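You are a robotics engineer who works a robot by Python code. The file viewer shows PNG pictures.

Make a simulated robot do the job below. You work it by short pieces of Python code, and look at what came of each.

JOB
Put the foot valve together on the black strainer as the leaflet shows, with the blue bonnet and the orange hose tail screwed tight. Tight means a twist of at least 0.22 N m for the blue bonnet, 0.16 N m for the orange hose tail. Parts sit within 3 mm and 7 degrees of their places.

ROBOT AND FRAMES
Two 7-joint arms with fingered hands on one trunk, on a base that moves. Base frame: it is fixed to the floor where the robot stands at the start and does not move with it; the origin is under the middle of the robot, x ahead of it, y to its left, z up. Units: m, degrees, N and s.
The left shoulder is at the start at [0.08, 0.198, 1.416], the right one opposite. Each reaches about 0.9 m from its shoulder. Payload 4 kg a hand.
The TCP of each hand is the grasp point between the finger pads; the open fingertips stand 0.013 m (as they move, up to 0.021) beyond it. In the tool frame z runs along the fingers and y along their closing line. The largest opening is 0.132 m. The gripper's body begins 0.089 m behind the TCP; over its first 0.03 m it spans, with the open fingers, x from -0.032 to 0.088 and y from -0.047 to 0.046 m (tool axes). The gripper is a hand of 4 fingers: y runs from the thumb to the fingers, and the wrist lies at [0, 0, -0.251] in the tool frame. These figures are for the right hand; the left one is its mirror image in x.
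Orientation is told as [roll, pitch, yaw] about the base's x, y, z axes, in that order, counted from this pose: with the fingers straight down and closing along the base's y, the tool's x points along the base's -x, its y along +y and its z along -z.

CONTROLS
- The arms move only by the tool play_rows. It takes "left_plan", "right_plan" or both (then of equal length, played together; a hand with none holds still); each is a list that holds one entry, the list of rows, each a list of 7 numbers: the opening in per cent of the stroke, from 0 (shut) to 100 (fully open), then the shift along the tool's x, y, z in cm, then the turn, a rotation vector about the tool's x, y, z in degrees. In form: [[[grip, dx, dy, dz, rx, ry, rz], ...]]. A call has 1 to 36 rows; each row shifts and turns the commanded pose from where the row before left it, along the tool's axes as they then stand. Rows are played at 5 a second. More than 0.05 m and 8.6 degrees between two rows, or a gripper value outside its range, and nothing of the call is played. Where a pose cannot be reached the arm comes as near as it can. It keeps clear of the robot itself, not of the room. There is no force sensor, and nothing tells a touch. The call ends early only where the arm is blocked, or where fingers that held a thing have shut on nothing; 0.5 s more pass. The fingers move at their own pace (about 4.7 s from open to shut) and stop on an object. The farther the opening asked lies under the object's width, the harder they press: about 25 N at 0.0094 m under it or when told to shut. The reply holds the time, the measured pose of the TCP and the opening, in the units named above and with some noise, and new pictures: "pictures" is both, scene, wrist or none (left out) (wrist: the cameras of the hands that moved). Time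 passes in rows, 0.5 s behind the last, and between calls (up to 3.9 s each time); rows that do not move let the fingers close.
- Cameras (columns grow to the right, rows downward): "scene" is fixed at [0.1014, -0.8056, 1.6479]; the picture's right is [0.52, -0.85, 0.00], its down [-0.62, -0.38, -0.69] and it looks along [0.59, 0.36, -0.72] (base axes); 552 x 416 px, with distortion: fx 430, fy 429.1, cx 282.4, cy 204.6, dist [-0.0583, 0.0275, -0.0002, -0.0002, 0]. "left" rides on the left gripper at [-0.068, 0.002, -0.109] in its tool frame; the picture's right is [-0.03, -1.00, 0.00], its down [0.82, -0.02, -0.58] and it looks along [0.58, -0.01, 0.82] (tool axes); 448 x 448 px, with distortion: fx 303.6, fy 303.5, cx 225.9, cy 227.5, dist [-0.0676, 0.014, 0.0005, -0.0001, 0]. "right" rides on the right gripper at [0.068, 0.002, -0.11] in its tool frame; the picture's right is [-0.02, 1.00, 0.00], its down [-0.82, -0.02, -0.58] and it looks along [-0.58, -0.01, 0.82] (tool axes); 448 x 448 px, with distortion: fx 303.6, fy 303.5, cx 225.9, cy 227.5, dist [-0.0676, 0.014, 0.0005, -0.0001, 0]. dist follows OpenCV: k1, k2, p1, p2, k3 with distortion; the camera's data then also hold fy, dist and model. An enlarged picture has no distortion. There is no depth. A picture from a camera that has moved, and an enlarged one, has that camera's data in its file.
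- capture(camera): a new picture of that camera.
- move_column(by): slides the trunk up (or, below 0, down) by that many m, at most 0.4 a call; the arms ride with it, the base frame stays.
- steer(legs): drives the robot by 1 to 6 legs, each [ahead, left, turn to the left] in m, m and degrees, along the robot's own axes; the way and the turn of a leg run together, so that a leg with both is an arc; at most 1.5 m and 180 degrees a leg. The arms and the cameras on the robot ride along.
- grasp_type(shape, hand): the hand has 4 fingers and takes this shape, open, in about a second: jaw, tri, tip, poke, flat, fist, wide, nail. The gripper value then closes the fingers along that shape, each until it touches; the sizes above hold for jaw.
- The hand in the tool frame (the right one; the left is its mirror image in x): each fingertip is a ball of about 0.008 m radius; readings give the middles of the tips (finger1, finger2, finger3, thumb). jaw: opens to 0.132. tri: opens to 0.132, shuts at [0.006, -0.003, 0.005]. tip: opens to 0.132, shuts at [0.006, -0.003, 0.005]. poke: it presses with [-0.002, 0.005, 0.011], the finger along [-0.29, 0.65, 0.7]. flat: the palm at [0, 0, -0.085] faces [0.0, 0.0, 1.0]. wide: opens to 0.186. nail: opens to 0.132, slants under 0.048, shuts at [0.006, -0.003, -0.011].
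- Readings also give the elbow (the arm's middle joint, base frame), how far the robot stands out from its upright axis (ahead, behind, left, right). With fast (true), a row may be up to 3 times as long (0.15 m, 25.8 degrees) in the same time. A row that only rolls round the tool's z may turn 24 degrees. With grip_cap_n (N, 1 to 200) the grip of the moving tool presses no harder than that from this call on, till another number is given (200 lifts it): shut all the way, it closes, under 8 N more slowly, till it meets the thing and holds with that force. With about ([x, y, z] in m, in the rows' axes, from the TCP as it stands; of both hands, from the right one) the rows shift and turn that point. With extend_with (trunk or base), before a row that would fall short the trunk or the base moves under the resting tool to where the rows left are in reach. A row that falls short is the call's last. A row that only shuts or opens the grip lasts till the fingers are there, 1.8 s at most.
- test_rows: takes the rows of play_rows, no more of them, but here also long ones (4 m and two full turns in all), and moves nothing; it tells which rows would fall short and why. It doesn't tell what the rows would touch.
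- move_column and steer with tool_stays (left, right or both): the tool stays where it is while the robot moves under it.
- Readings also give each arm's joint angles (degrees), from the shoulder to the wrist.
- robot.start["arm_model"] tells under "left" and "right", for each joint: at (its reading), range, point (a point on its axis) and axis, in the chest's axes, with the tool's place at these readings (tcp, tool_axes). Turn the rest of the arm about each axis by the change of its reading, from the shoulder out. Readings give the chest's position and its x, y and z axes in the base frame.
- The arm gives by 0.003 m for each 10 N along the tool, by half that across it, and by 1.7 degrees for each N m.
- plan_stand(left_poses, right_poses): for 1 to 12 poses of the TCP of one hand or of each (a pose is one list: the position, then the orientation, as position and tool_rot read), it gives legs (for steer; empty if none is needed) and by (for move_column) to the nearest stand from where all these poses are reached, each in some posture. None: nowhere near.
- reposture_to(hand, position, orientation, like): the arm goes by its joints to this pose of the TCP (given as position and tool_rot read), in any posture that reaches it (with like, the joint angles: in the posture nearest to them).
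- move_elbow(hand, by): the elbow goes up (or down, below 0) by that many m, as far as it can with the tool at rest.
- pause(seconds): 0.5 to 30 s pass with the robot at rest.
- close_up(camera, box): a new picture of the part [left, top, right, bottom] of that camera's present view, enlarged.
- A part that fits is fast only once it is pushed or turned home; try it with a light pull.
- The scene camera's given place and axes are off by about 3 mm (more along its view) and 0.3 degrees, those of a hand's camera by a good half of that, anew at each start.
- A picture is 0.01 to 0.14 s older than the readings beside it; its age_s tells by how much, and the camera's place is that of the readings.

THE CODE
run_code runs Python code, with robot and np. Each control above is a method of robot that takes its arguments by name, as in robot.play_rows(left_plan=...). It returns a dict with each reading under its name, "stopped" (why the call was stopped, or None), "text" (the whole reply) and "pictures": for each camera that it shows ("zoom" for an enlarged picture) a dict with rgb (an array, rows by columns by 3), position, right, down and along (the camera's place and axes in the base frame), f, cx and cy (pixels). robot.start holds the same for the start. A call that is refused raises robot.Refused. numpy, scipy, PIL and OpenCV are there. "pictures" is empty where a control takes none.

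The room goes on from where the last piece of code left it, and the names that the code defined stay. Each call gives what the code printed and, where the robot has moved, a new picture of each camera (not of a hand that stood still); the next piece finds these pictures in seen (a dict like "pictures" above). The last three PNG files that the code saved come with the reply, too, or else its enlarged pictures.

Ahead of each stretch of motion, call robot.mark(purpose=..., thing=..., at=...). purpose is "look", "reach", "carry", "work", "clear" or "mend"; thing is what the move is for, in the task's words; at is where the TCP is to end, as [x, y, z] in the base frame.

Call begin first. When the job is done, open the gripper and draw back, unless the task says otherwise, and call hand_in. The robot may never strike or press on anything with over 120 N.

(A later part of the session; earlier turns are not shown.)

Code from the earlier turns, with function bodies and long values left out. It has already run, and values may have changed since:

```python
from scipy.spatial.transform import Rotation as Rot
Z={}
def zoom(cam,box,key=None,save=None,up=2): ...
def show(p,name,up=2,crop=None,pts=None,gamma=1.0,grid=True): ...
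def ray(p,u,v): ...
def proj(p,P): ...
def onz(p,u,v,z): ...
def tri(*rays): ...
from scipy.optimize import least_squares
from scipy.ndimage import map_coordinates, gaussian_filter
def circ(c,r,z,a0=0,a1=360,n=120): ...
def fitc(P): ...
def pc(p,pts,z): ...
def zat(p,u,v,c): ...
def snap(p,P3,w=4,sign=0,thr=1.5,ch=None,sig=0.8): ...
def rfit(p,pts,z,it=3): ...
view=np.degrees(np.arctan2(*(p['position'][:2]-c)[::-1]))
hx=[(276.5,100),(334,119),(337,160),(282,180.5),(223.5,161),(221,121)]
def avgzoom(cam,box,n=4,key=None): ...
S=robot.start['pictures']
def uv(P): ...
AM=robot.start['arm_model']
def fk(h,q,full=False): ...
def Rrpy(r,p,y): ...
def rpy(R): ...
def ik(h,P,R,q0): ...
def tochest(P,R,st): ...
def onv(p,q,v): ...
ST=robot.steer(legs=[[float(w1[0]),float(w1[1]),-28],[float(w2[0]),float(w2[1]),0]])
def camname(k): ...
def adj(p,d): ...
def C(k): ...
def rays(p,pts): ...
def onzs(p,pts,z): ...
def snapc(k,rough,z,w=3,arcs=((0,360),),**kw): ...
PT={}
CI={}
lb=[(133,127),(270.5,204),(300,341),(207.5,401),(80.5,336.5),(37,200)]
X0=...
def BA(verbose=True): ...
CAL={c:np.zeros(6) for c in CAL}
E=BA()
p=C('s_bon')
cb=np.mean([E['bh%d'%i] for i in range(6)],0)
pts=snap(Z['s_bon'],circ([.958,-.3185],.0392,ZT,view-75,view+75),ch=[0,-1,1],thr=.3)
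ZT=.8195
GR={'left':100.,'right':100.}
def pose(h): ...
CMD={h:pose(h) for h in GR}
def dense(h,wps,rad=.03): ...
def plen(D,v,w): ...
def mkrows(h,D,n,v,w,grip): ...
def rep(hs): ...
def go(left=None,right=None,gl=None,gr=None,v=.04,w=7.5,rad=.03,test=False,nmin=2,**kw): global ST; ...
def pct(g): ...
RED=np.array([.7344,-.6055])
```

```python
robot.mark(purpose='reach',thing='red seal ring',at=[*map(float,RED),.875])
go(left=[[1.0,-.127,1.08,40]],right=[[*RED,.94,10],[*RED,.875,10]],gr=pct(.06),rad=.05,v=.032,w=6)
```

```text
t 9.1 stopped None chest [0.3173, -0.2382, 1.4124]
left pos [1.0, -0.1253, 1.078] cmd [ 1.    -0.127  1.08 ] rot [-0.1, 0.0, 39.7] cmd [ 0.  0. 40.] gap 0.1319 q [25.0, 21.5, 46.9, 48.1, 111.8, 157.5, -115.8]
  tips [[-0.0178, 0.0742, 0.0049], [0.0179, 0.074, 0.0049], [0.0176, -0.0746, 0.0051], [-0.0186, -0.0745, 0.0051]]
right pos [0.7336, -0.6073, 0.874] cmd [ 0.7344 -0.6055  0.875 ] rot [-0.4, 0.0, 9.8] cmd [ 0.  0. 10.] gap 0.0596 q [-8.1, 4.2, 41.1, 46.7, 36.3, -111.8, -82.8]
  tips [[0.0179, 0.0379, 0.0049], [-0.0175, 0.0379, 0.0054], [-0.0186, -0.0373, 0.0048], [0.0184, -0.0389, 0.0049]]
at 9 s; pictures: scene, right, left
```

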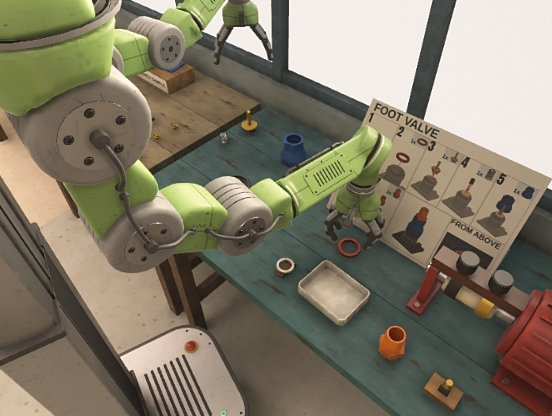

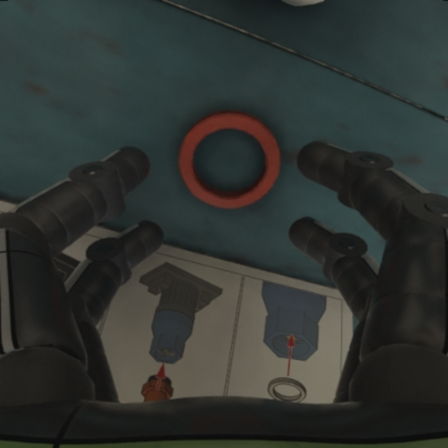

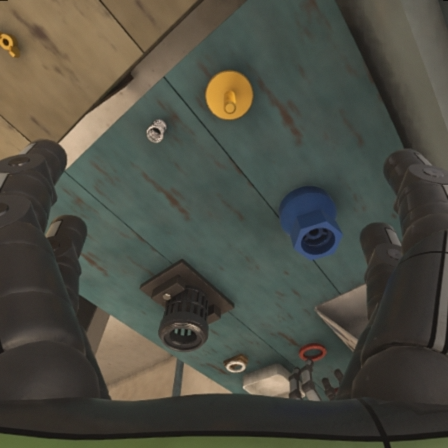

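```python
zoom('right',[170,100,290,220],'r_red'); zoom('left',[145,280,225,360],'l_str2'); zoom('left',[272,182,352,262],'l_bon2'); zoom('left',[192,58,267,133],'l_pop'); zoom('left',[119,93,194,168],'l_spr')
CI['redin']['r_red']=snapc('r_red',(E['redin'][:2],E['redin'][3]),E['redin'][2],w=8,sign=1,ch=[1,0,0])
CI['rim']['l_str2']=snapc('l_str2',(E['rim'][:2],E['rim'][3]),E['rim'][2],w=5,sign=1,thr=.8)
show(Z['r_red'],'a.png',gamma=.7,pts=CI['redin']['r_red']); show(Z['l_str2'],'b.png',gamma=.6,pts=CI['rim']['l_str2'])
zoom('right',[105,100,345,300],'r_f')
def tipsW(h):
    P,R=pose(h); return P+np.array(ST[h+'_fingertips'])@R.T
def ball(p,c,r=.008):
    d=c-p['position']; L=np.linalg.norm(d); d/=L; a=np.cross(d,[0,0,1.]); a/=np.linalg.norm(a); b=np.cross(d,a); t=np.linspace(0,2*np.pi,40)
    return proj(p,c+r/np.sqrt(1-(r/L)**2)*(np.outer(np.cos(t),a)+np.outer(np.sin(t),b)))
show(Z['r_f'],'c.png',gamma=.5,pts=np.vstack([ball(C('r_f'),c) for c in tipsW('right')]))
P,R=pose('right')
for k in ['r_red','r_f']: print(R.T@(Z[k]['position']-P),R.T@Z[k]['along'],R.T@Z[k]['right'])
```

```text
r_red c [ 0.7341 -0.6053] r 0.02053 sd 0.00002 n 117
l_str2 c [ 0.7024 -0.2994] r 0.02860 sd 0.00034 n 29
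[ 0.0699  0.002  -0.1105] [-0.5802 -0.0121  0.8143] [-0.0255  0.9996 -0.0033]
[ 0.0699  0.002  -0.1105] [-0.5802 -0.0121  0.8143] [-0.0255  0.9996 -0.0033]
at 9 s; pictures: a.png, b.png, c.png
```

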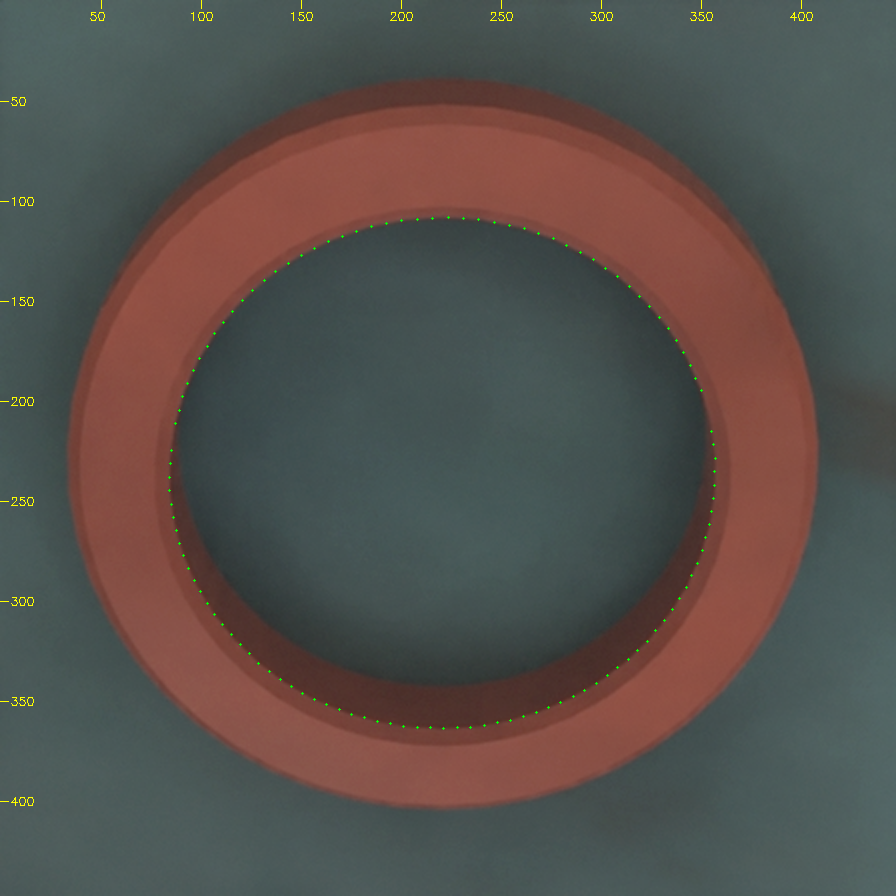

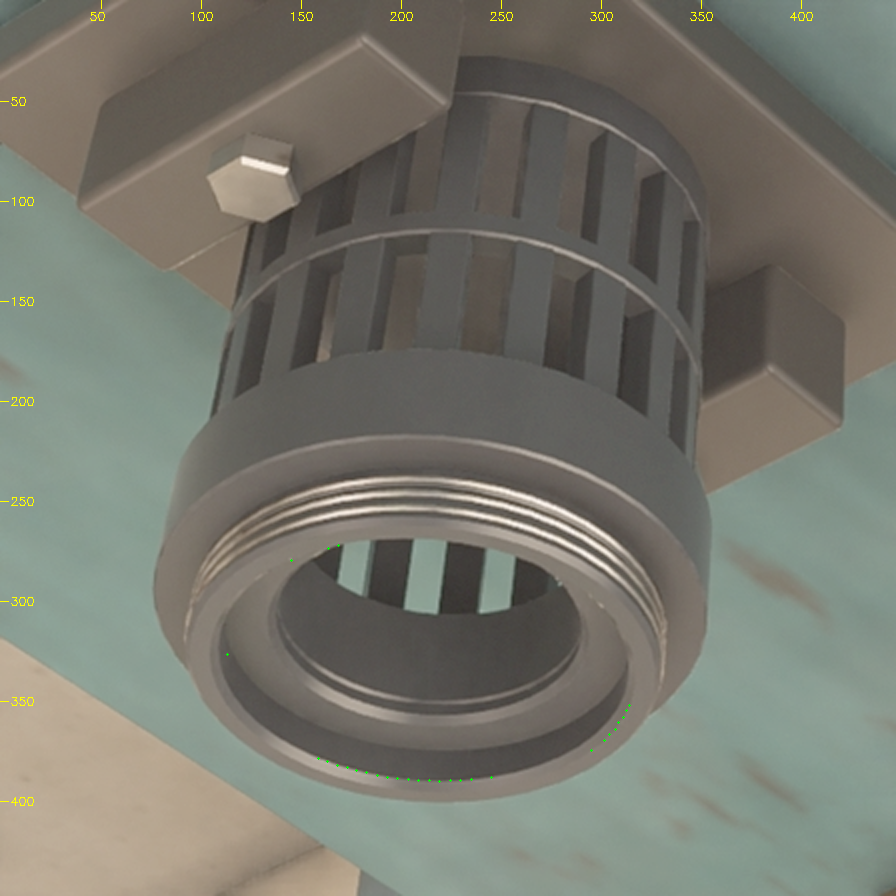

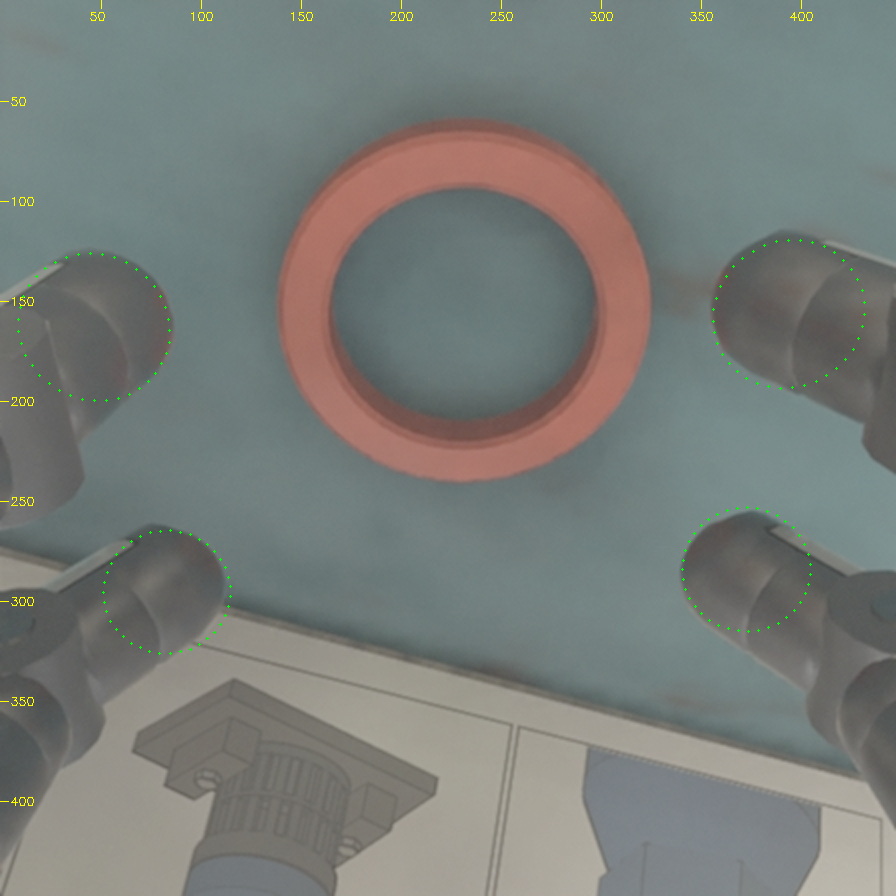

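```python
def camR(p):
    A=np.array([p['right'],p['down'],p['along']]).T; u,_,vt=np.linalg.svd(A); return u@vt
HE={}
for h in GR:
  for Rc in (np.array(robot.start['chest axes']).T,np.array(robot.start['chest axes'])):
    P=np.array(robot.start['chest position'])+Rc@AM[h]['tcp']; R=Rc@np.array(AM[h]['tool_axes']); R2=Rc@np.array(AM[h]['tool_axes']).T
    print(h,P,rpy(R),rpy(R2),R.T@(S[h]['position']-P),R.T@S[h]['along'],R.T@S[h]['right'])
  HE[h]=(R.T@(S[h]['position']-P),R.T@camR(S[h]))
def tcp(h,p=None):
    if p is None: p=robot.capture(camera=h)['pictures'][h]
    R=camR(p)@HE[h][1].T; return p['position']-R@HE[h][0],R
for h in GR:
    for p in (seen[h],None,None):
        P,R=tcp(h,p); print(h,P,rpy(R))
del CI['rim']['l_str2']
show(Z['l_bon2'],'a.png',gamma=.6); show(Z['l_pop'],'b.png'); show(Z['l_spr'],'c.png',up=5,crop=(130,130,320,320))
```

```text
left [0.6116 0.0697 1.0958] [-0.0057  0.3209  0.0058] [-0.0057 -0.0688  0.0057] [-0.07    0.0005 -0.1122] [ 0.5739 -0.0152  0.8187] [-0.0259 -0.9997 -0.0003]
left [0.613  0.0693 1.0984] [-0.0859  0.0688  0.0056] [-0.086  -0.3208  0.006 ] [-0.0691  0.0008 -0.1093] [ 0.5775 -0.014   0.8162] [-0.0259 -0.9997  0.0012]
right [ 0.3409 -0.3713  0.9857] [-0.0572  0.3323  0.0229] [-0.0573 -0.0802  0.023 ] [ 0.0663  0.0009 -0.1109] [-0.581  -0.0142  0.8139] [-0.0249  0.9997 -0.0004]
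right [ 0.3427 -0.3719  0.9877] [-0.1375  0.0802  0.0226] [-0.1376 -0.3323  0.0233] [ 0.0677  0.0014 -0.1092] [-0.5774 -0.0131  0.8164] [-0.0249  0.9997 -0.0017]
left [ 0.9979 -0.1258  1.0769] [-0.1232  0.0863 39.768 ]
left [ 0.9979 -0.1258  1.0769] [-0.1232  0.0863 39.768 ]
left [ 0.9979 -0.1258  1.0769] [-0.1232  0.0863 39.768 ]
right [ 0.7317 -0.6069  0.8755] [-0.3158 -0.2044  9.7692]
right [ 0.7317 -0.6069  0.8755] [-0.3158 -0.2044  9.7692]
right [ 0.7317 -0.6069  0.8755] [-0.3158 -0.2044  9.7692]
at 9 s; pictures: a.png, b.png, c.png
```

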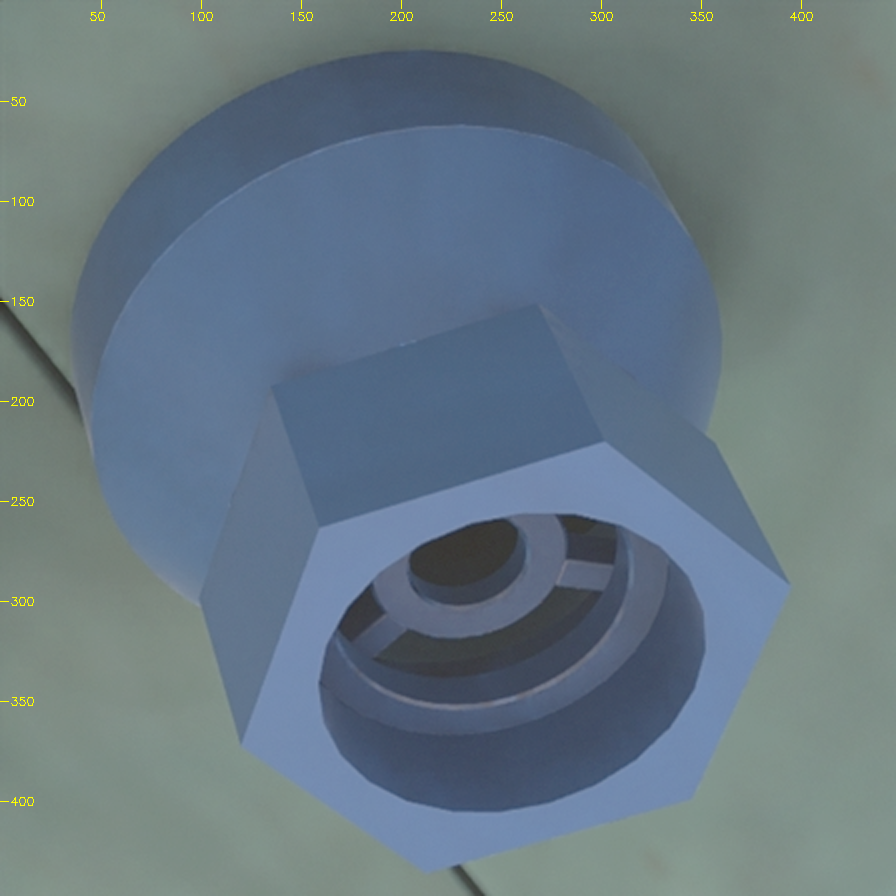

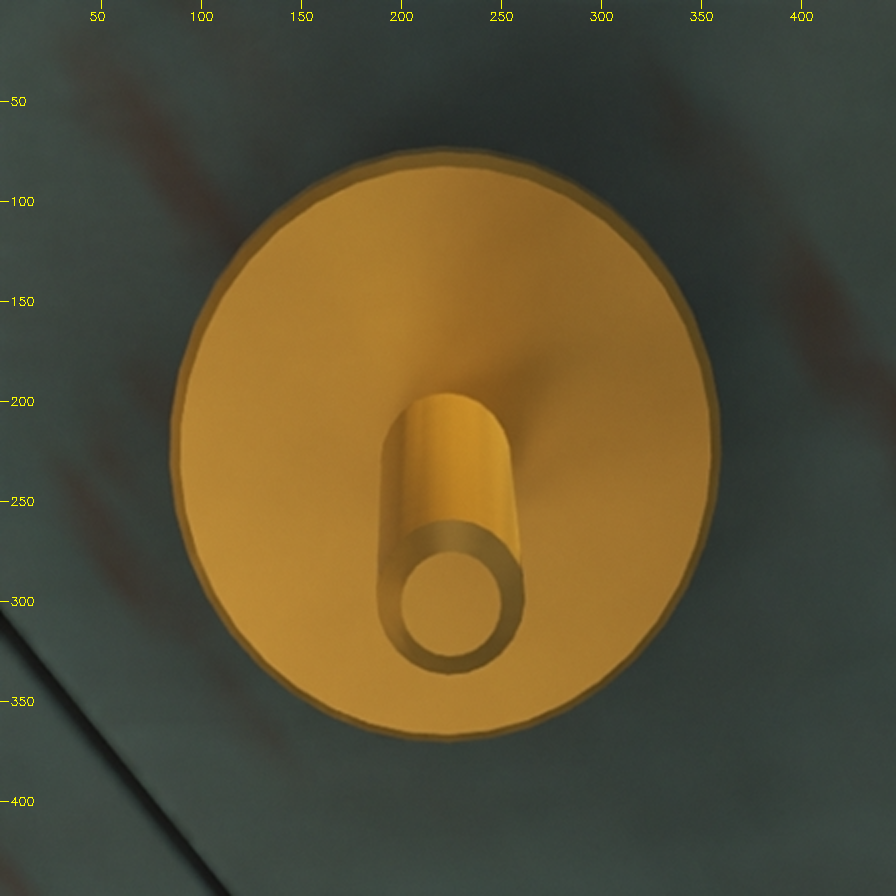

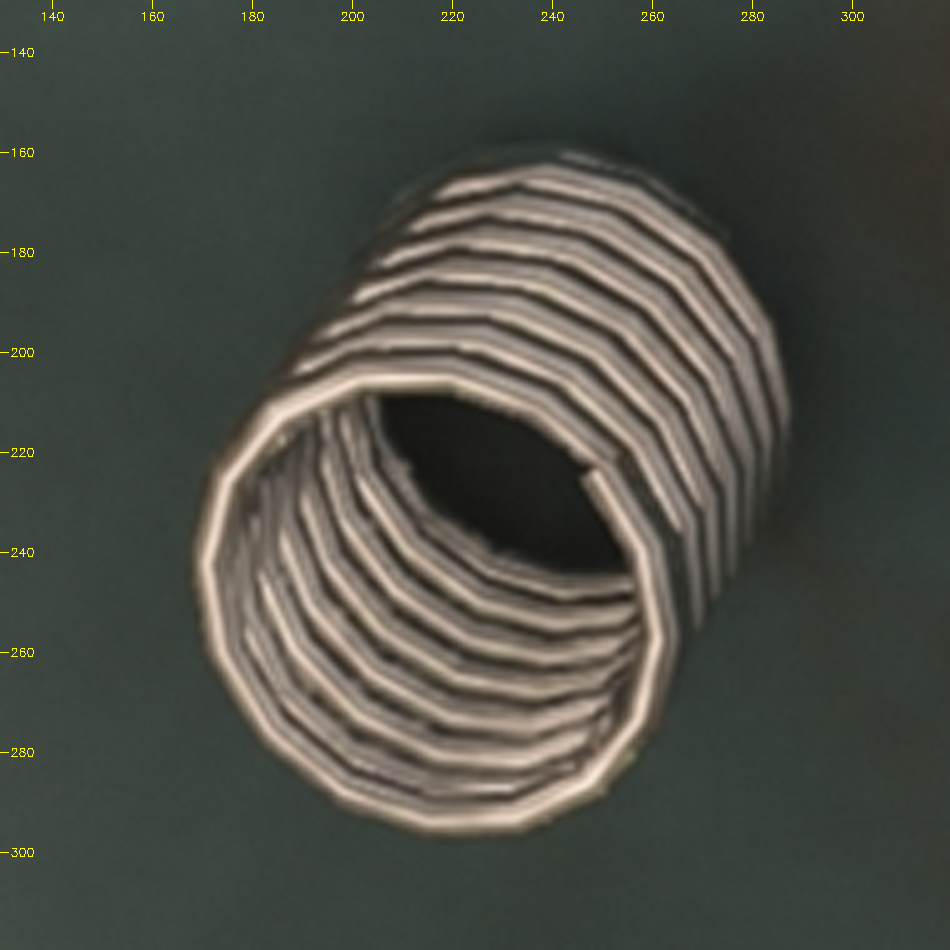

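```python
HE['left']=(np.array([-.068,.0018,-.1094]),HE['left'][1]); HE['right']=(np.array([.068,.0018,-.1096]),HE['right'][1])
for h,k,rd,tg in [('left','l_str',([0.8911,-0.4627,1.0969],[0.1,0.2,-27.5]),None),('right','r_or',([0.4461,-0.7276,0.9872],[0.0,0.3,-27.6]),None)]:
    P,R=tcp(h,S[h]); print(h,'start',P,rpy(R),robot.start[h+'_position'],robot.start[h+'_tool_rot'])
    P,R=tcp(h,Z[k]); print(h,'drive',P,rpy(R),rd)
    Rd=Rrpy(*rd[1]); print(' pred',P+R@Rd.T@(CMD[h][0]-rd[0]),rpy(R@Rd.T@CMD[h][1])); P,R=tcp(h); print(' now',P,rpy(R),ST[h+'_position'],ST[h+'_tool_rot'])
lb2=[(159,263),(302,220),(395,291),(346,399),(213,437),(120,372)]
for i in range(6):
    q=proj(C('l_bon2'),E['bh%d'%i])[0]; j=np.argmin(np.linalg.norm(np.array(lb2)-q,axis=1)); PT['bh%d'%i]['l_bon2']=lb2[j]
PT['bolt2']={'r_str':(328,254.5),'l_str2':(126,94.5)}
PT['stem']={'s_pop':(338.3,115.5),'l_pop':(225.3,301)}
PT['sprtop']={'s_pop':(188.5,254),'l_spr':(216,250)}
CI['disc']={'l_pop':snapc('l_pop',[(90,225),(355,225),(222,83),(222,367)],.838,sign=-1,w=2),'s_pop':np.array([(297.5,200),(390.5,197),(360,172),(342,226),(310,217),(375,218),(315,177)],float)}
X0['disc']=[1.007,-.127,.838,.025]
E=BA()
```

```text
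left start [0.6141 0.0682 1.0983] [-0.0859  0.0688  0.0056] [0.6144, 0.0682, 1.0975] [0.0, 0.1, 0.1]
left drive [ 0.8919 -0.4645  1.0973] [  0.0253   0.2293 -27.6306] ([0.8911, -0.4627, 1.0969], [0.1, 0.2, -27.5])
 pred [ 1.0015 -0.1291  1.0799] [-0.0015  0.0802 39.8697]
 now [ 0.9994 -0.126   1.0768] [-0.1232  0.0863 39.768 ] [1.0, -0.1253, 1.078] [-0.1, 0.0, 39.7]
right start [ 0.343  -0.3723  0.9873] [-0.1375  0.0802  0.0226] [0.3435, -0.3707, 0.9885] [0.0, -0.1, 0.1]
right drive [ 0.4456 -0.7278  0.987 ] [ -0.0352   0.2226 -27.4844] ([0.4461, -0.7276, 0.9872], [0.0, 0.3, -27.6])
 pred [ 0.7337 -0.6053  0.875 ] [-0.0751 -0.0399 10.1158]
 now [ 0.7321 -0.6073  0.8752] [-0.3158 -0.2044  9.7692] [0.7336, -0.6073, 0.874] [-0.4, 0.0, 9.8]
l_pop c [ 0.998  -0.1316] r 0.02483 sd 0.00002 n 120
scene [-0.0024 -0.0003  0.0043 -0.0013  0.0014  0.0003] [1.7 1.6 1.9 1.3 1.6 1.5]
left [ 0.0011  0.0014  0.0008 -0.0008  0.0004  0.0002] [0.9 1.1 1.4 1.7 1.7 1.6]
right [-0.0007 -0.0002  0.0007 -0.0022 -0.0016  0.0002] [0.9 1.  1.3 1.6 1.7 1.6]
bolt1 [ 0.6924 -0.3466  0.8584] [0.6 0.5 1.6]
bh0 [ 0.9783 -0.3039  0.8928] [0.8 0.7 1.6]
bh1 [ 0.98   -0.3348  0.8925] [0.7 0.7 1.6]
bh2 [ 0.9539 -0.3518  0.8927] [0.7 0.7 1.6]
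bh3 [ 0.9263 -0.3375  0.8931] [0.7 0.7 1.6]
bh4 [ 0.9248 -0.3065  0.8927] [0.7 0.7 1.6]
bh5 [ 0.9508 -0.2897  0.8927] [0.7 0.7 1.6]
oh0 [ 0.5489 -0.7616  0.8458] [1.1 0.8 2.4]
oh1 [ 0.5221 -0.7692  0.8462] [1.  0.8 2.3]
oh3 [ 0.5353 -0.8155  0.8462] [0.9 0.9 2.1]
ob2 [ 0.5156 -0.7965  0.8316] [0.9 0.9 2.2]
ob1 [ 0.5221 -0.7692  0.8322] [1.  0.8 2.4]
bolt2 [ 0.7103 -0.2559  0.858 ] [0.8 0.6 1.6]
stem [ 0.9992 -0.1328  0.8943] [0.8 0.7 1.7]
sprtop [ 0.9134 -0.0959  0.8474] [0.8 0.6 1.7]
rim [ 0.701  -0.3013  0.9119  0.0285] [0.5 0.5 1.5 0.1]
otop [ 0.5421 -0.7885  0.887   0.0149] [0.9 0.9 1.9 0.1]
win [ 0.6006 -0.5062  0.8383  0.0149] [0.6 0.6 1.5 0. ]
redin [ 0.7329 -0.6062  0.8276  0.0204] [0.7 0.7 1.5 0. ]
disc [ 0.9992 -0.1329  0.8434  0.0245] [0.9 0.7 1.7 0.1]
cost 15.880523306083303
at 9 s; pictures: none, as the robot has not moved
```

```python
TC={h:CAL[h].copy() for h in GR}
def intool(h,p,d=None):
    q=dict(p); q['position']=HE[h][0]; q['right'],q['down'],q['along']=HE[h][1].T; return adj(q,TC[h] if d is None else d)
TIPOBS={'left':[],'right':[]}
def tipobs(h,p,T,only=None):
    q=intool(h,p); out=[]
    for i,c in enumerate(np.array(T)):
        if only is not None and i!=only: continue
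        d=c-q['position']; L=np.linalg.norm(d); d/=L; a=np.array([0,-np.sign(c[1]),0.]); a-=d*(a@d); a/=np.linalg.norm(a); b=np.cross(d,a); b*=np.sign(b[0])
        t=np.radians(np.linspace(-15,70,18)); P3=c+.008*(np.outer(np.cos(t),a)+np.outer(np.sin(t),b))
        pts=snap(q,P3,w=max(3,.0013*q['f']/L),thr=.4)
        if len(pts)>5: out.append((p,c,pts))
    return out
ims=[]
for h in GR:
    TIPOBS[h]+=tipobs(h,S[h],robot.start[h+'_fingertips'])
for i,c in enumerate(np.array(ST['right_fingertips'])):
    u=proj(intool('right',S['right']),c)[0]; p=zoom('right',[u[0]-40,u[1]-40,u[0]+40,u[1]+40]); TIPOBS['right']+=tipobs('right',p,ST['right_fingertips'],i)
def tipcal(h):
    def res(x):
        R=[(x[:6]-CAL[h])/np.array([.001,.001,.0013,.0017,.0017,.0017]),[(x[6]-.008)/.0002]]
        for p,c,pts in TIPOBS[h]:
            q=intool(h,p,x[:6]); e=[np.linalg.norm(np.cross(c-q['position'],ray(q,*u)[1]))-x[6] for u in pts]; R.append(np.array(e)/.0004*np.sqrt(2/len(e)))
        return np.concatenate(R)
    s=least_squares(res,np.r_[CAL[h],.008],x_scale=1e-3,diff_step=None); TC[h]=s.x[:6]; print(h,s.x,s.cost,intool(h,S[h])['position'],len(TIPOBS[h]))
for h in GR: tipcal(h)
def est(h):
    P1,R1=pose(h); P2,R2=tcp(h); return (P1+P2)/2,Rot.from_matrix([R1,R2]).mean().as_matrix()
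def sync(h): CMD[h]=est(h)
def W(h,p):
    """picture placed by the commanded pose, so that what it measures is in the frame of my commands"""
    q=intool(h,p); P,R=CMD[h]; q['position']=P+R@q['position']
    for k in ['right','down','along']: q[k]=R@q[k]
    return q
for h in GR: sync(h)
def fitr(p,pts,r,z0):
    s=least_squares(lambda x:(np.linalg.norm(onzs(p,pts,x[2])[:,:2]-x[:2],axis=1)-r)*1e4,np.r_[fitc(onzs(p,pts,z0))[0],z0],loss='soft_l1',x_scale=1e-3); return s.x,s.fun.std()/1e4
print(CMD['right'][0],rpy(CMD['right'][1]),fitr(W('right',Z['r_red']),CI['redin']['r_red'],E['redin'][3],.827))
p=W('right',Z['r_red']); x=fitr(p,CI['redin']['r_red'],E['redin'][3],.827)[0]
print('outer',pc(p,[(33.5,228),(409,228),(222,52),(222,404)],x[2]))
for z in [.818,.819,.82,.821,.822]: print(z,np.linalg.norm(onz(p,222,342,z)[:2]-x[:2]),np.linalg.norm(onz(p,222,39,z)[:2]-x[:2]))
```

```text
left [ 0.0008  0.0011 -0.0005 -0.0007  0.0003  0.      0.008 ] 1.6222722629517414 [-0.0674  0.0009 -0.1104] 4
right [-0.0002 -0.      0.0012 -0.002  -0.0016  0.0005  0.0081] 9.680406648940277 [ 0.0673  0.0015 -0.1086] 7
[ 0.7329 -0.6073  0.8746] [-0.3579 -0.1022  9.7846] (array([ 0.7341, -0.6057,  0.8267]), np.float64(1.889614904766284e-05))
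outer (array([ 0.7341, -0.6056]), np.float64(0.028049806113054583))
0.818 0.021228137196063455 0.027540301250800345
0.819 0.020681045564698325 0.02779182421026432
0.82 0.020133954148898417 0.02804334865839835
0.821 0.019586862966727046 0.028294874555502256
0.822 0.019039772038323657 0.028546401863274912
at 9 s; pictures: 050_zoom.png, 051_zoom.png, 052_zoom.png
```

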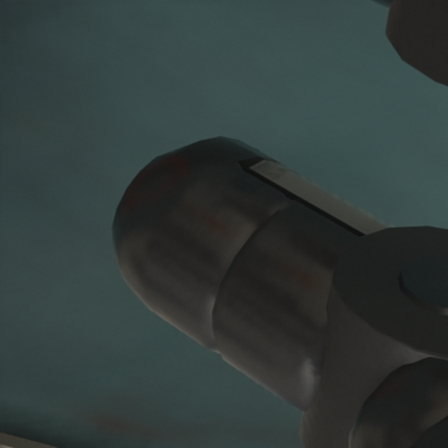

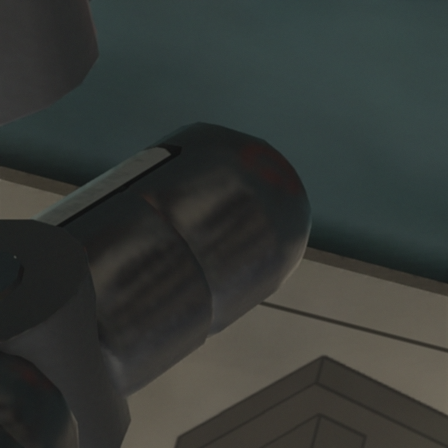

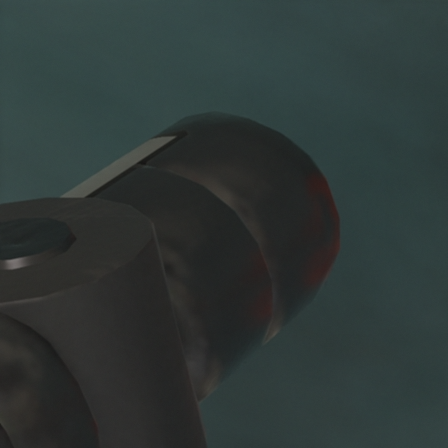

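```python
robot.mark(purpose='reach',thing='red seal ring',at=[.7341,-.6057,.8325])
go(right=[[.7341,-.6057,.8325,10]],v=.014)
def meas(h,box,c,r,z,key,w=8,arcs=((0,360),),fixz=False,new=True,**kw):
    if new: zoom(h,box,key)
    p=W(h,Z[key]); x=np.r_[c[:2],z]
    for ww in (w,max(3,w/2.5),2.5):
        pts=np.vstack([snap(p,circ(x[:2],r,x[2],a,b,max(4,int((b-a)/3))),w=ww,**kw).reshape(-1,2) for a,b in arcs]); x,sd=fitr(p,pts,r,x[2])
    e=np.linalg.norm(onzs(p,pts,x[2])[:,:2]-x[:2],axis=1)-r; pts=pts[abs(e)<max(2*sd,4e-5)]; x,sd=fitr(p,pts,r,x[2])
    P,R=CMD[h]; print(key,x,'in tool',R.T@(x-P),'sd %.5f'%sd,len(pts)); return x,pts
def boxfor(h,c,r,m=1.15):
    u=proj(W(h,S[h]),circ(c[:2],r,c[2])); a=u.min(0);b=u.max(0); mid=(a+b)/2; s=max((b-a).max()/2*m,37); return np.clip(np.r_[mid-s,mid+s],0,448)
RI=E['redin'][3]
x,pts=meas('right',boxfor('right',[.7341,-.6057,.8267],.04),[.7341,-.6057],RI,.8267,'r_t',sign=1,ch=[1,0,0]); show(Z['r_t'],'a.png',gamma=.6,pts=pts)
```

```text
t 10.7 stopped None chest [0.3174, -0.2382, 1.4124]
right pos [0.7343, -0.6033, 0.8353] cmd [ 0.7341 -0.6057  0.8325] rot [0.2, 0.0, 10.3] cmd [ 0.  0. 10.] gap 0.0596 q [-8.4, 8.4, 34.1, 43.2, 32.5, -103.4, -87.3]
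  tips [[0.0179, 0.0379, 0.0049], [-0.0175, 0.0379, 0.0054], [-0.018, -0.0382, 0.0046], [0.0184, -0.0389, 0.0049]]
r_t [ 0.7325 -0.6072  0.8282] in tool [ 0.0019 -0.0012  0.0043] sd 0.00017 72
at 11 s; pictures: scene, right, a.png
```

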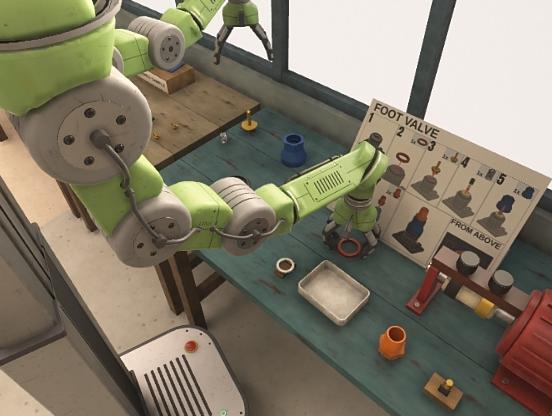

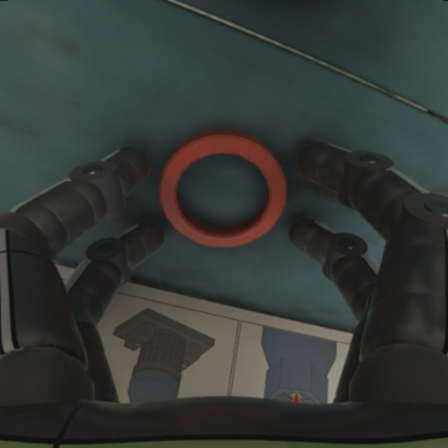

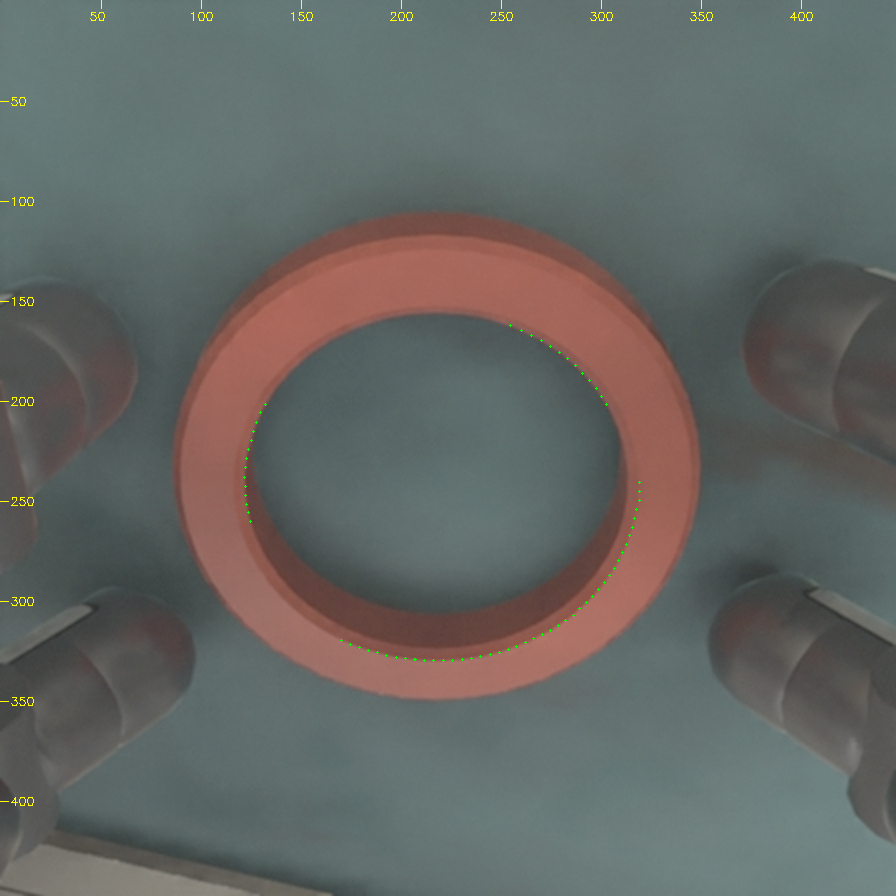

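```python
from scipy.optimize import minimize
def mfit(p,model,x0,span=.004,zspan=.003,ch=None,save=None,gamma=.6,fixz=False):
    """model: (r,dz,[(a0,a1)...] angles from the direction to the camera,sign)"""
    x0=np.array(x0,float); va=np.degrees(np.arctan2(*(p['position'][:2]-x0[:2])[::-1]))
    im=p['rgb'].astype(float); g=np.sqrt(np.maximum(im@np.array(ch if ch else [1/3]*3,float),0)+4)
    arcs=[(r,dz,circ([0,0],r,dz,va+a,va+b,max(4,int((b-a)/3))),s) for r,dz,aa,s in model for a,b in aa]
    Q=np.vstack([a[2] for a in arcs]); sg=np.concatenate([[a[3]]*len(a[2]) for a in arcs]); Q2=Q.copy(); Q2[:,:2]*=1.01
    T=np.c_[-Q[:,1],Q[:,0],0*Q[:,0]]*.01; t=proj(p,x0+Q+T)-proj(p,x0+Q); n=np.c_[t[:,1],-t[:,0]]; n/=np.linalg.norm(n,axis=1)[:,None]; n*=np.sign(((proj(p,x0+Q2)-proj(p,x0+Q))*n).sum(1))[:,None]
    def mk(sig):
        gx=gaussian_filter(g,sig,order=(0,1)); gy=gaussian_filter(g,sig,order=(1,0))
        def f(x):
            u=proj(p,x+Q); v=map_coordinates(gx,[u[:,1],u[:,0]],order=1)*n[:,0]+map_coordinates(gy,[u[:,1],u[:,0]],order=1)*n[:,1]
            return -np.tanh(np.where(sg==0,abs(v),sg*v)*sig*2).mean()
        return f
    d=(x0-p['position']); mpp=np.linalg.norm(d)/p['f']; d/=d[2]; f=mk(2.); st=max(2*mpp,span/12)
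    cand=[x0+[a,b,0]+d*c for a in np.arange(-span,span+1e-9,st) for b in np.arange(-span,span+1e-9,st) for c in ([0] if fixz else [-zspan,0,zspan])]
    x=min(cand,key=f); B=np.array([[mpp,0,0],[0,mpp,0],d*.001])[:2 if fixz else 3]
    for sig in (1.8,1.):
        f=mk(sig); k=len(B); x=x+minimize(lambda a:f(x+a@B),np.zeros(k),method='Nelder-Mead',options=dict(initial_simplex=np.vstack([np.zeros(k),np.eye(k)]),xatol=.01,fatol=1e-6)).x@B
    if save: show(p,save,gamma=gamma,pts=proj(p,x+Q))
    return x,-f(x)
def meas(h,model,x0,key=None,R=None,new=True,**kw):
    key=key or h[0]+'_t'
    if new: zoom(h,boxfor(h,x0,R or max(m[0] for m in model)*1.25),key)
    x,s=mfit(W(h,Z[key]),model,x0,**kw); P,Rr=CMD[h]; print(key,x,'in tool',Rr.T@(x-P),'score %.2f'%s); return x
FULL=[(0,357)]
MRED=[(RI,0,FULL,1),(.02805,0,[(100,260)],-1)]
x=meas('right',MRED,[.7341,-.6057,.8267],ch=[1,0,0],save='a.png')
P,R=tcp('right'); print(P,rpy(R)); P,R=tcp('right',seen['right']); print(P,rpy(R))
```

```text
r_t [ 0.7337 -0.6074  0.8244] in tool [ 0.0007 -0.0016  0.0081] score 0.91
[ 0.7345 -0.6043  0.8348] [ 0.1588 -0.0496 10.2764]
[ 0.7345 -0.6043  0.8348] [ 0.1588 -0.0496 10.2764]
at 11 s; pictures: a.png
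```

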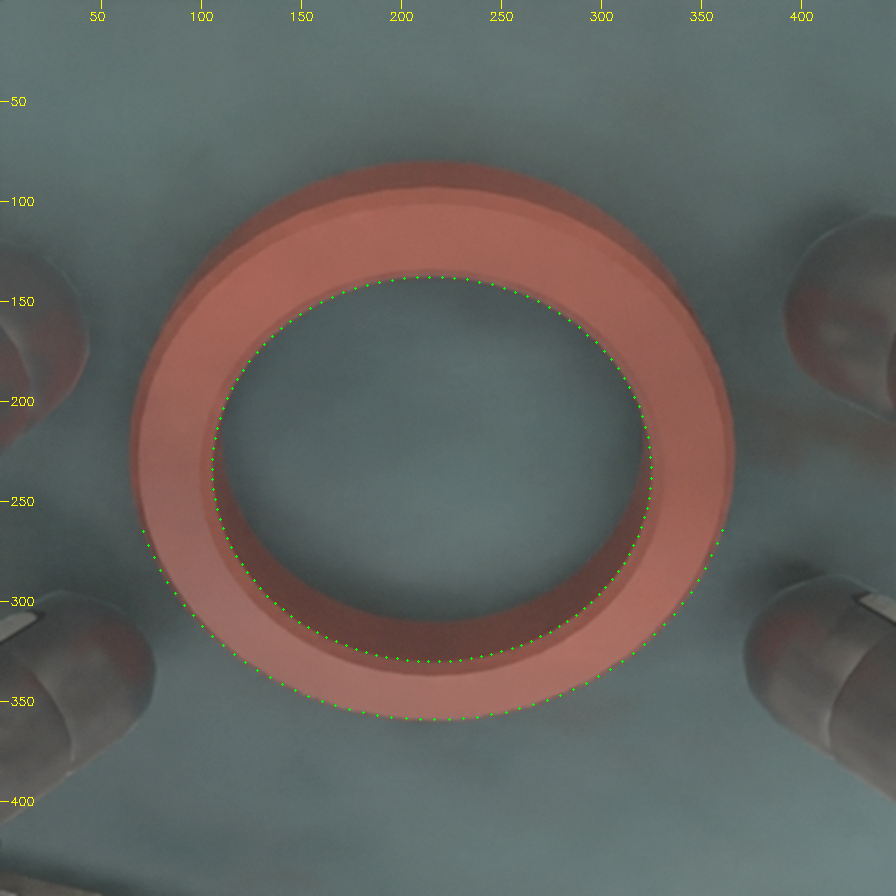

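```python
go(right=[[x[0],x[1]+.0002,x[2]+.0058,10]],gr=pct(.054),nmin=3)
x=meas('right',MRED,x,ch=[1,0,0],save='a.png'); P,R=tcp('right'); print(P,rpy(R))
```

```text
t 12.0 stopped None chest [0.3172, -0.2378, 1.4125]
right pos [0.7342, -0.6038, 0.8353] cmd [ 0.7337 -0.6072  0.8302] rot [0.2, -0.1, 10.3] cmd [ 0.  0. 10.] gap 0.054 q [-8.2, 8.3, 34.0, 43.3, 32.5, -103.2, -87.5]
  tips [[0.0179, 0.0343, 0.0046], [-0.0175, 0.0363, 0.0047], [-0.018, -0.0351, 0.0045], [0.0185, -0.0342, 0.0065]]
r_t [ 0.7334 -0.6082  0.822 ] in tool [ 0.0004 -0.0009  0.0081] score 0.92
[ 0.7352 -0.6052  0.8344] [ 0.1019 -0.2239 10.2396]
at 12 s; pictures: scene, right, a.png
```

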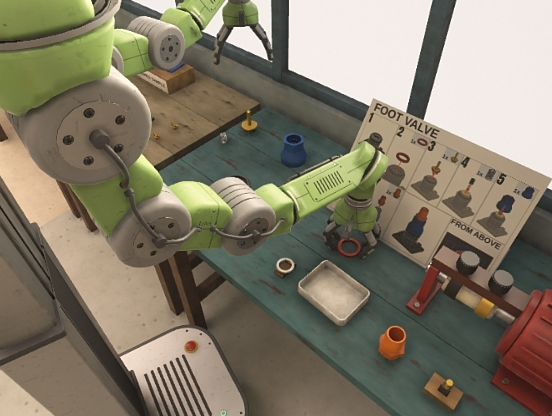

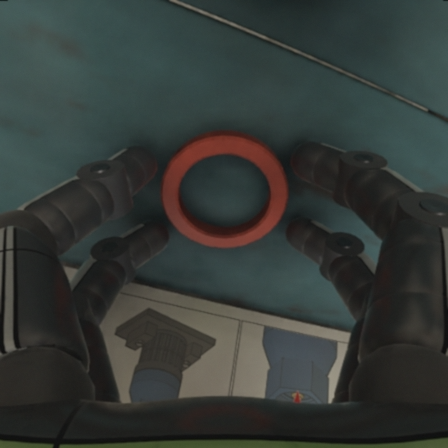

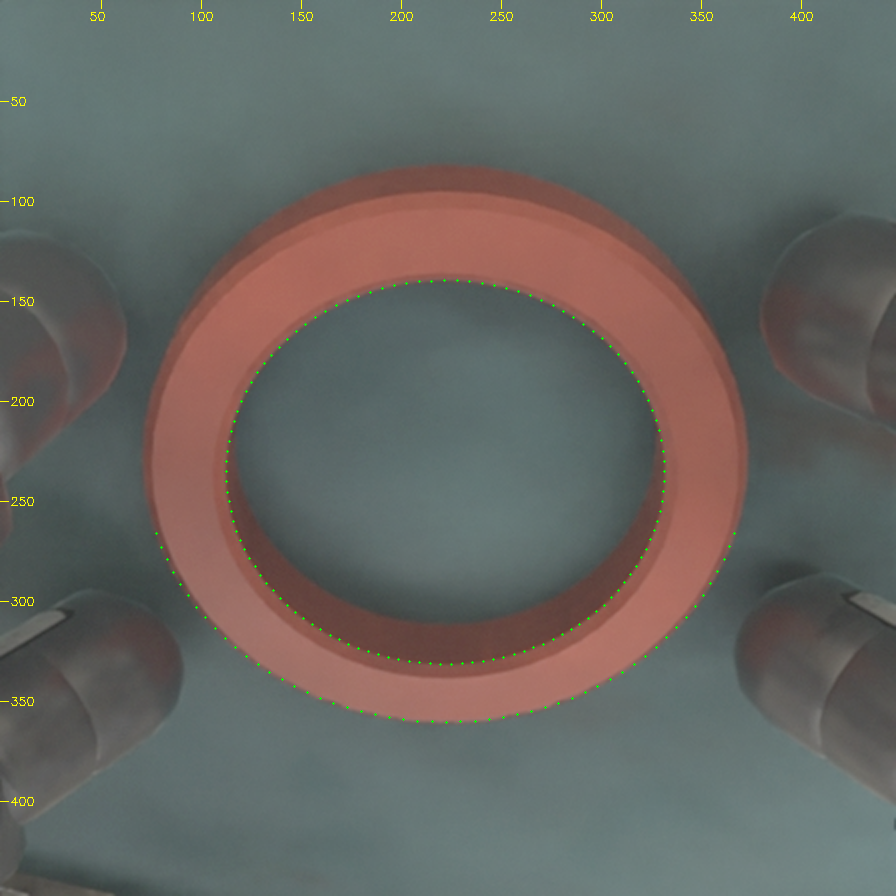

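```python
P=CMD['right'][0]
go(right=[[P[0],P[1],P[2]+.003,10]],gr=pct(.050),nmin=2,grip_cap_n=8)
x=meas('right',MRED,x+[0,0,.003],ch=[1,0,0],save='a.png'); P,R=tcp('right'); print(P,rpy(R))
zoom('scene',[303,212,395,281],'s_t'); show(Z['s_t'],'b.png',gamma=.7)
zoom('left',[275,310,350,385],'l_t'); show(Z['l_t'],'c.png',gamma=.7)
```

```text
t 13.2 stopped None chest [0.3177, -0.2383, 1.4124]
right pos [0.7349, -0.6051, 0.835] cmd [ 0.7337 -0.6072  0.8332] rot [0.3, 0.1, 10.3] cmd [ 0.  0. 10.] gap 0.0513 q [-8.2, 8.1, 34.3, 43.3, 32.6, -103.5, -87.3]
  tips [[0.0184, 0.0339, 0.0051], [-0.0181, 0.0324, 0.0052], [-0.0178, -0.0343, 0.0054], [0.0182, -0.0335, 0.0042]]
r_t [ 0.7342 -0.6076  0.825 ] in tool [-0.0005 -0.0005  0.0082] score 0.92
[ 0.734  -0.6049  0.8342] [ 0.1795  0.0714 10.3154]
at 13 s; pictures: scene, a.png, b.png, c.png
```

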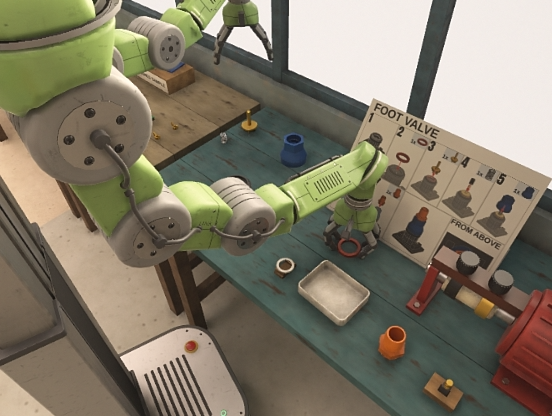

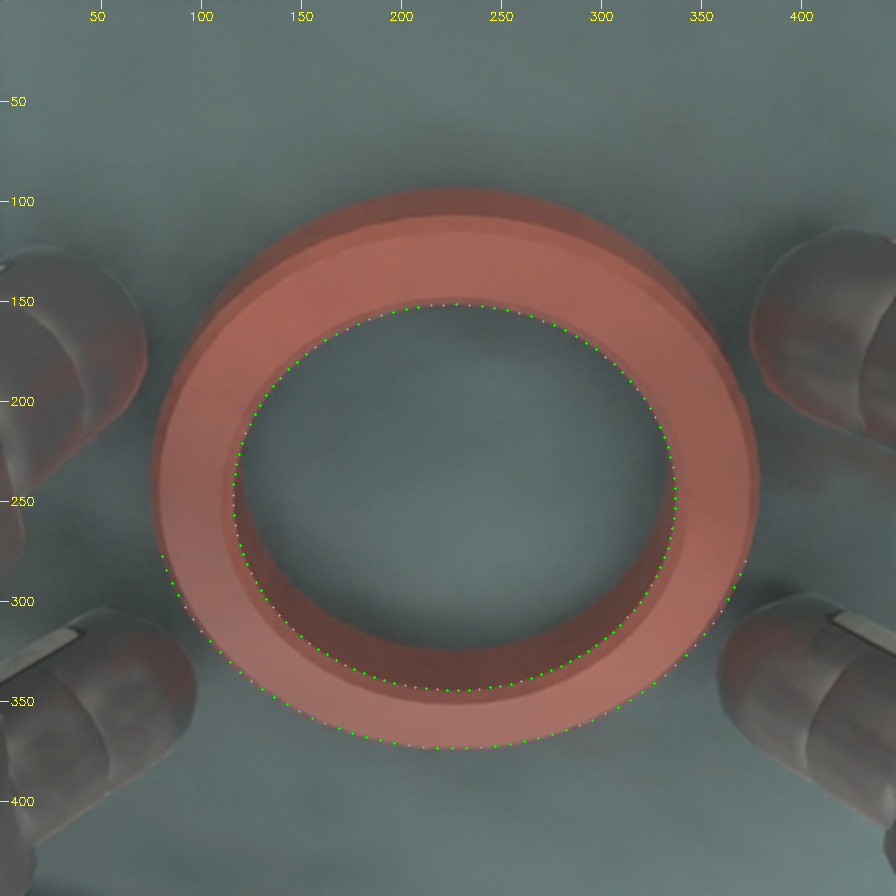

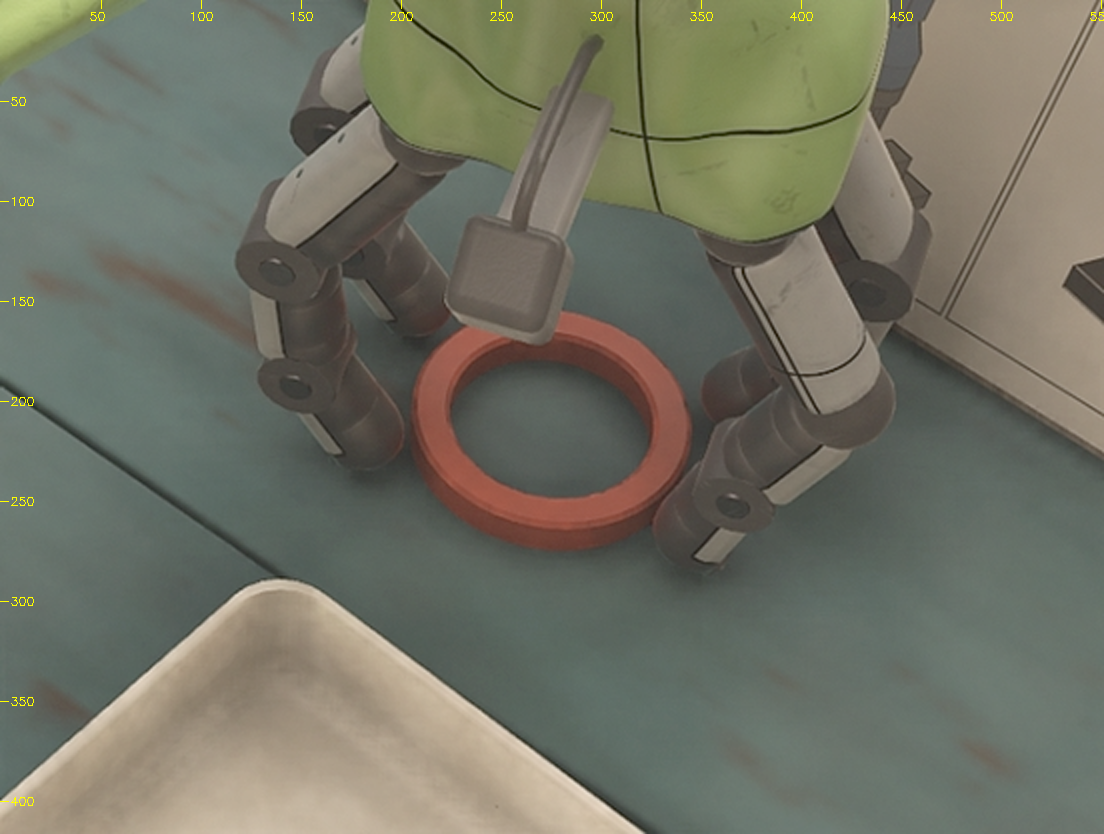

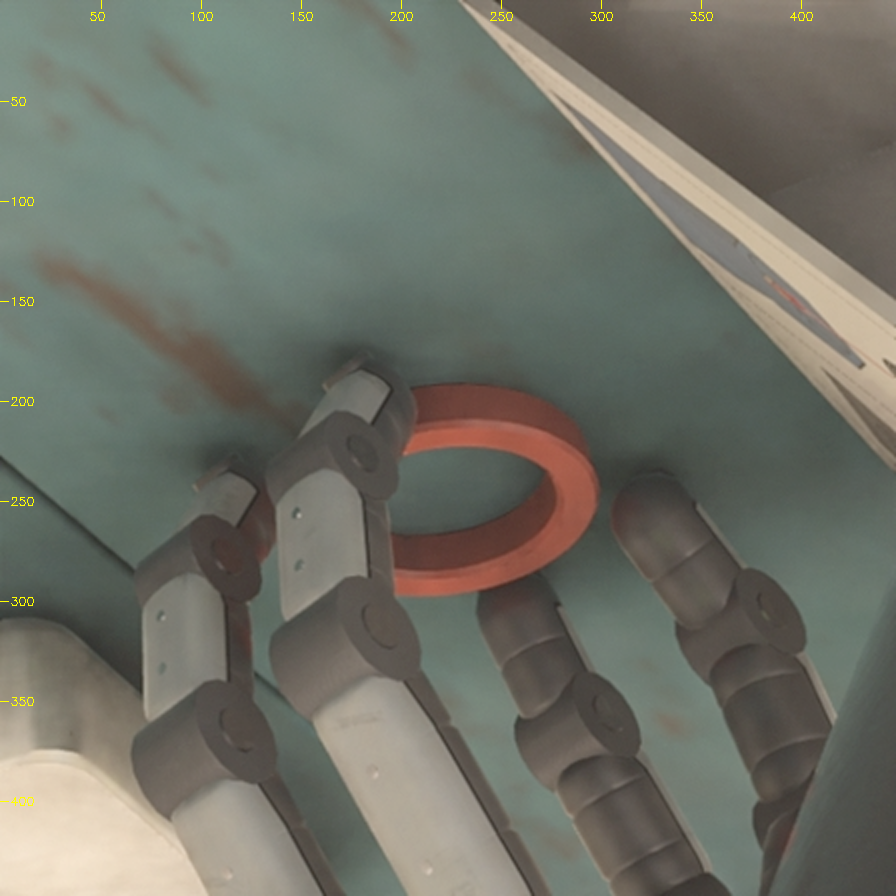

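```python
def grip(h,g,n=1,**kw):
    global ST
    ST=robot.play_rows(**{h+'_plan':[[[float(g),0,0,0,0,0,0]]*n]},**kw); GR[h]=g; rep([h])
robot.mark(purpose='reach',thing='red seal ring',at=[.734,-.606,.834])
grip('right',0,2,grip_cap_n=8)
x=meas('right',MRED,x,ch=[1,0,0],save='a.png')
```

```text
t 14.4 stopped None chest [0.3175, -0.2381, 1.4124]
right pos [0.7349, -0.6049, 0.8353] cmd [ 0.7337 -0.6072  0.8332] rot [0.3, 0.1, 10.3] cmd [ 0.  0. 10.] gap 0.0407 q [-8.2, 8.2, 34.3, 43.3, 32.7, -103.6, -87.3]
  tips [[0.0183, 0.0281, 0.0047], [-0.0174, 0.027, 0.0052], [-0.018, -0.0272, 0.005], [0.0185, -0.0269, 0.0052]]
r_t [ 0.7343 -0.6076  0.8246] in tool [-0.0005 -0.0005  0.0085] score 0.85
at 14 s; pictures: scene, right, a.png
```

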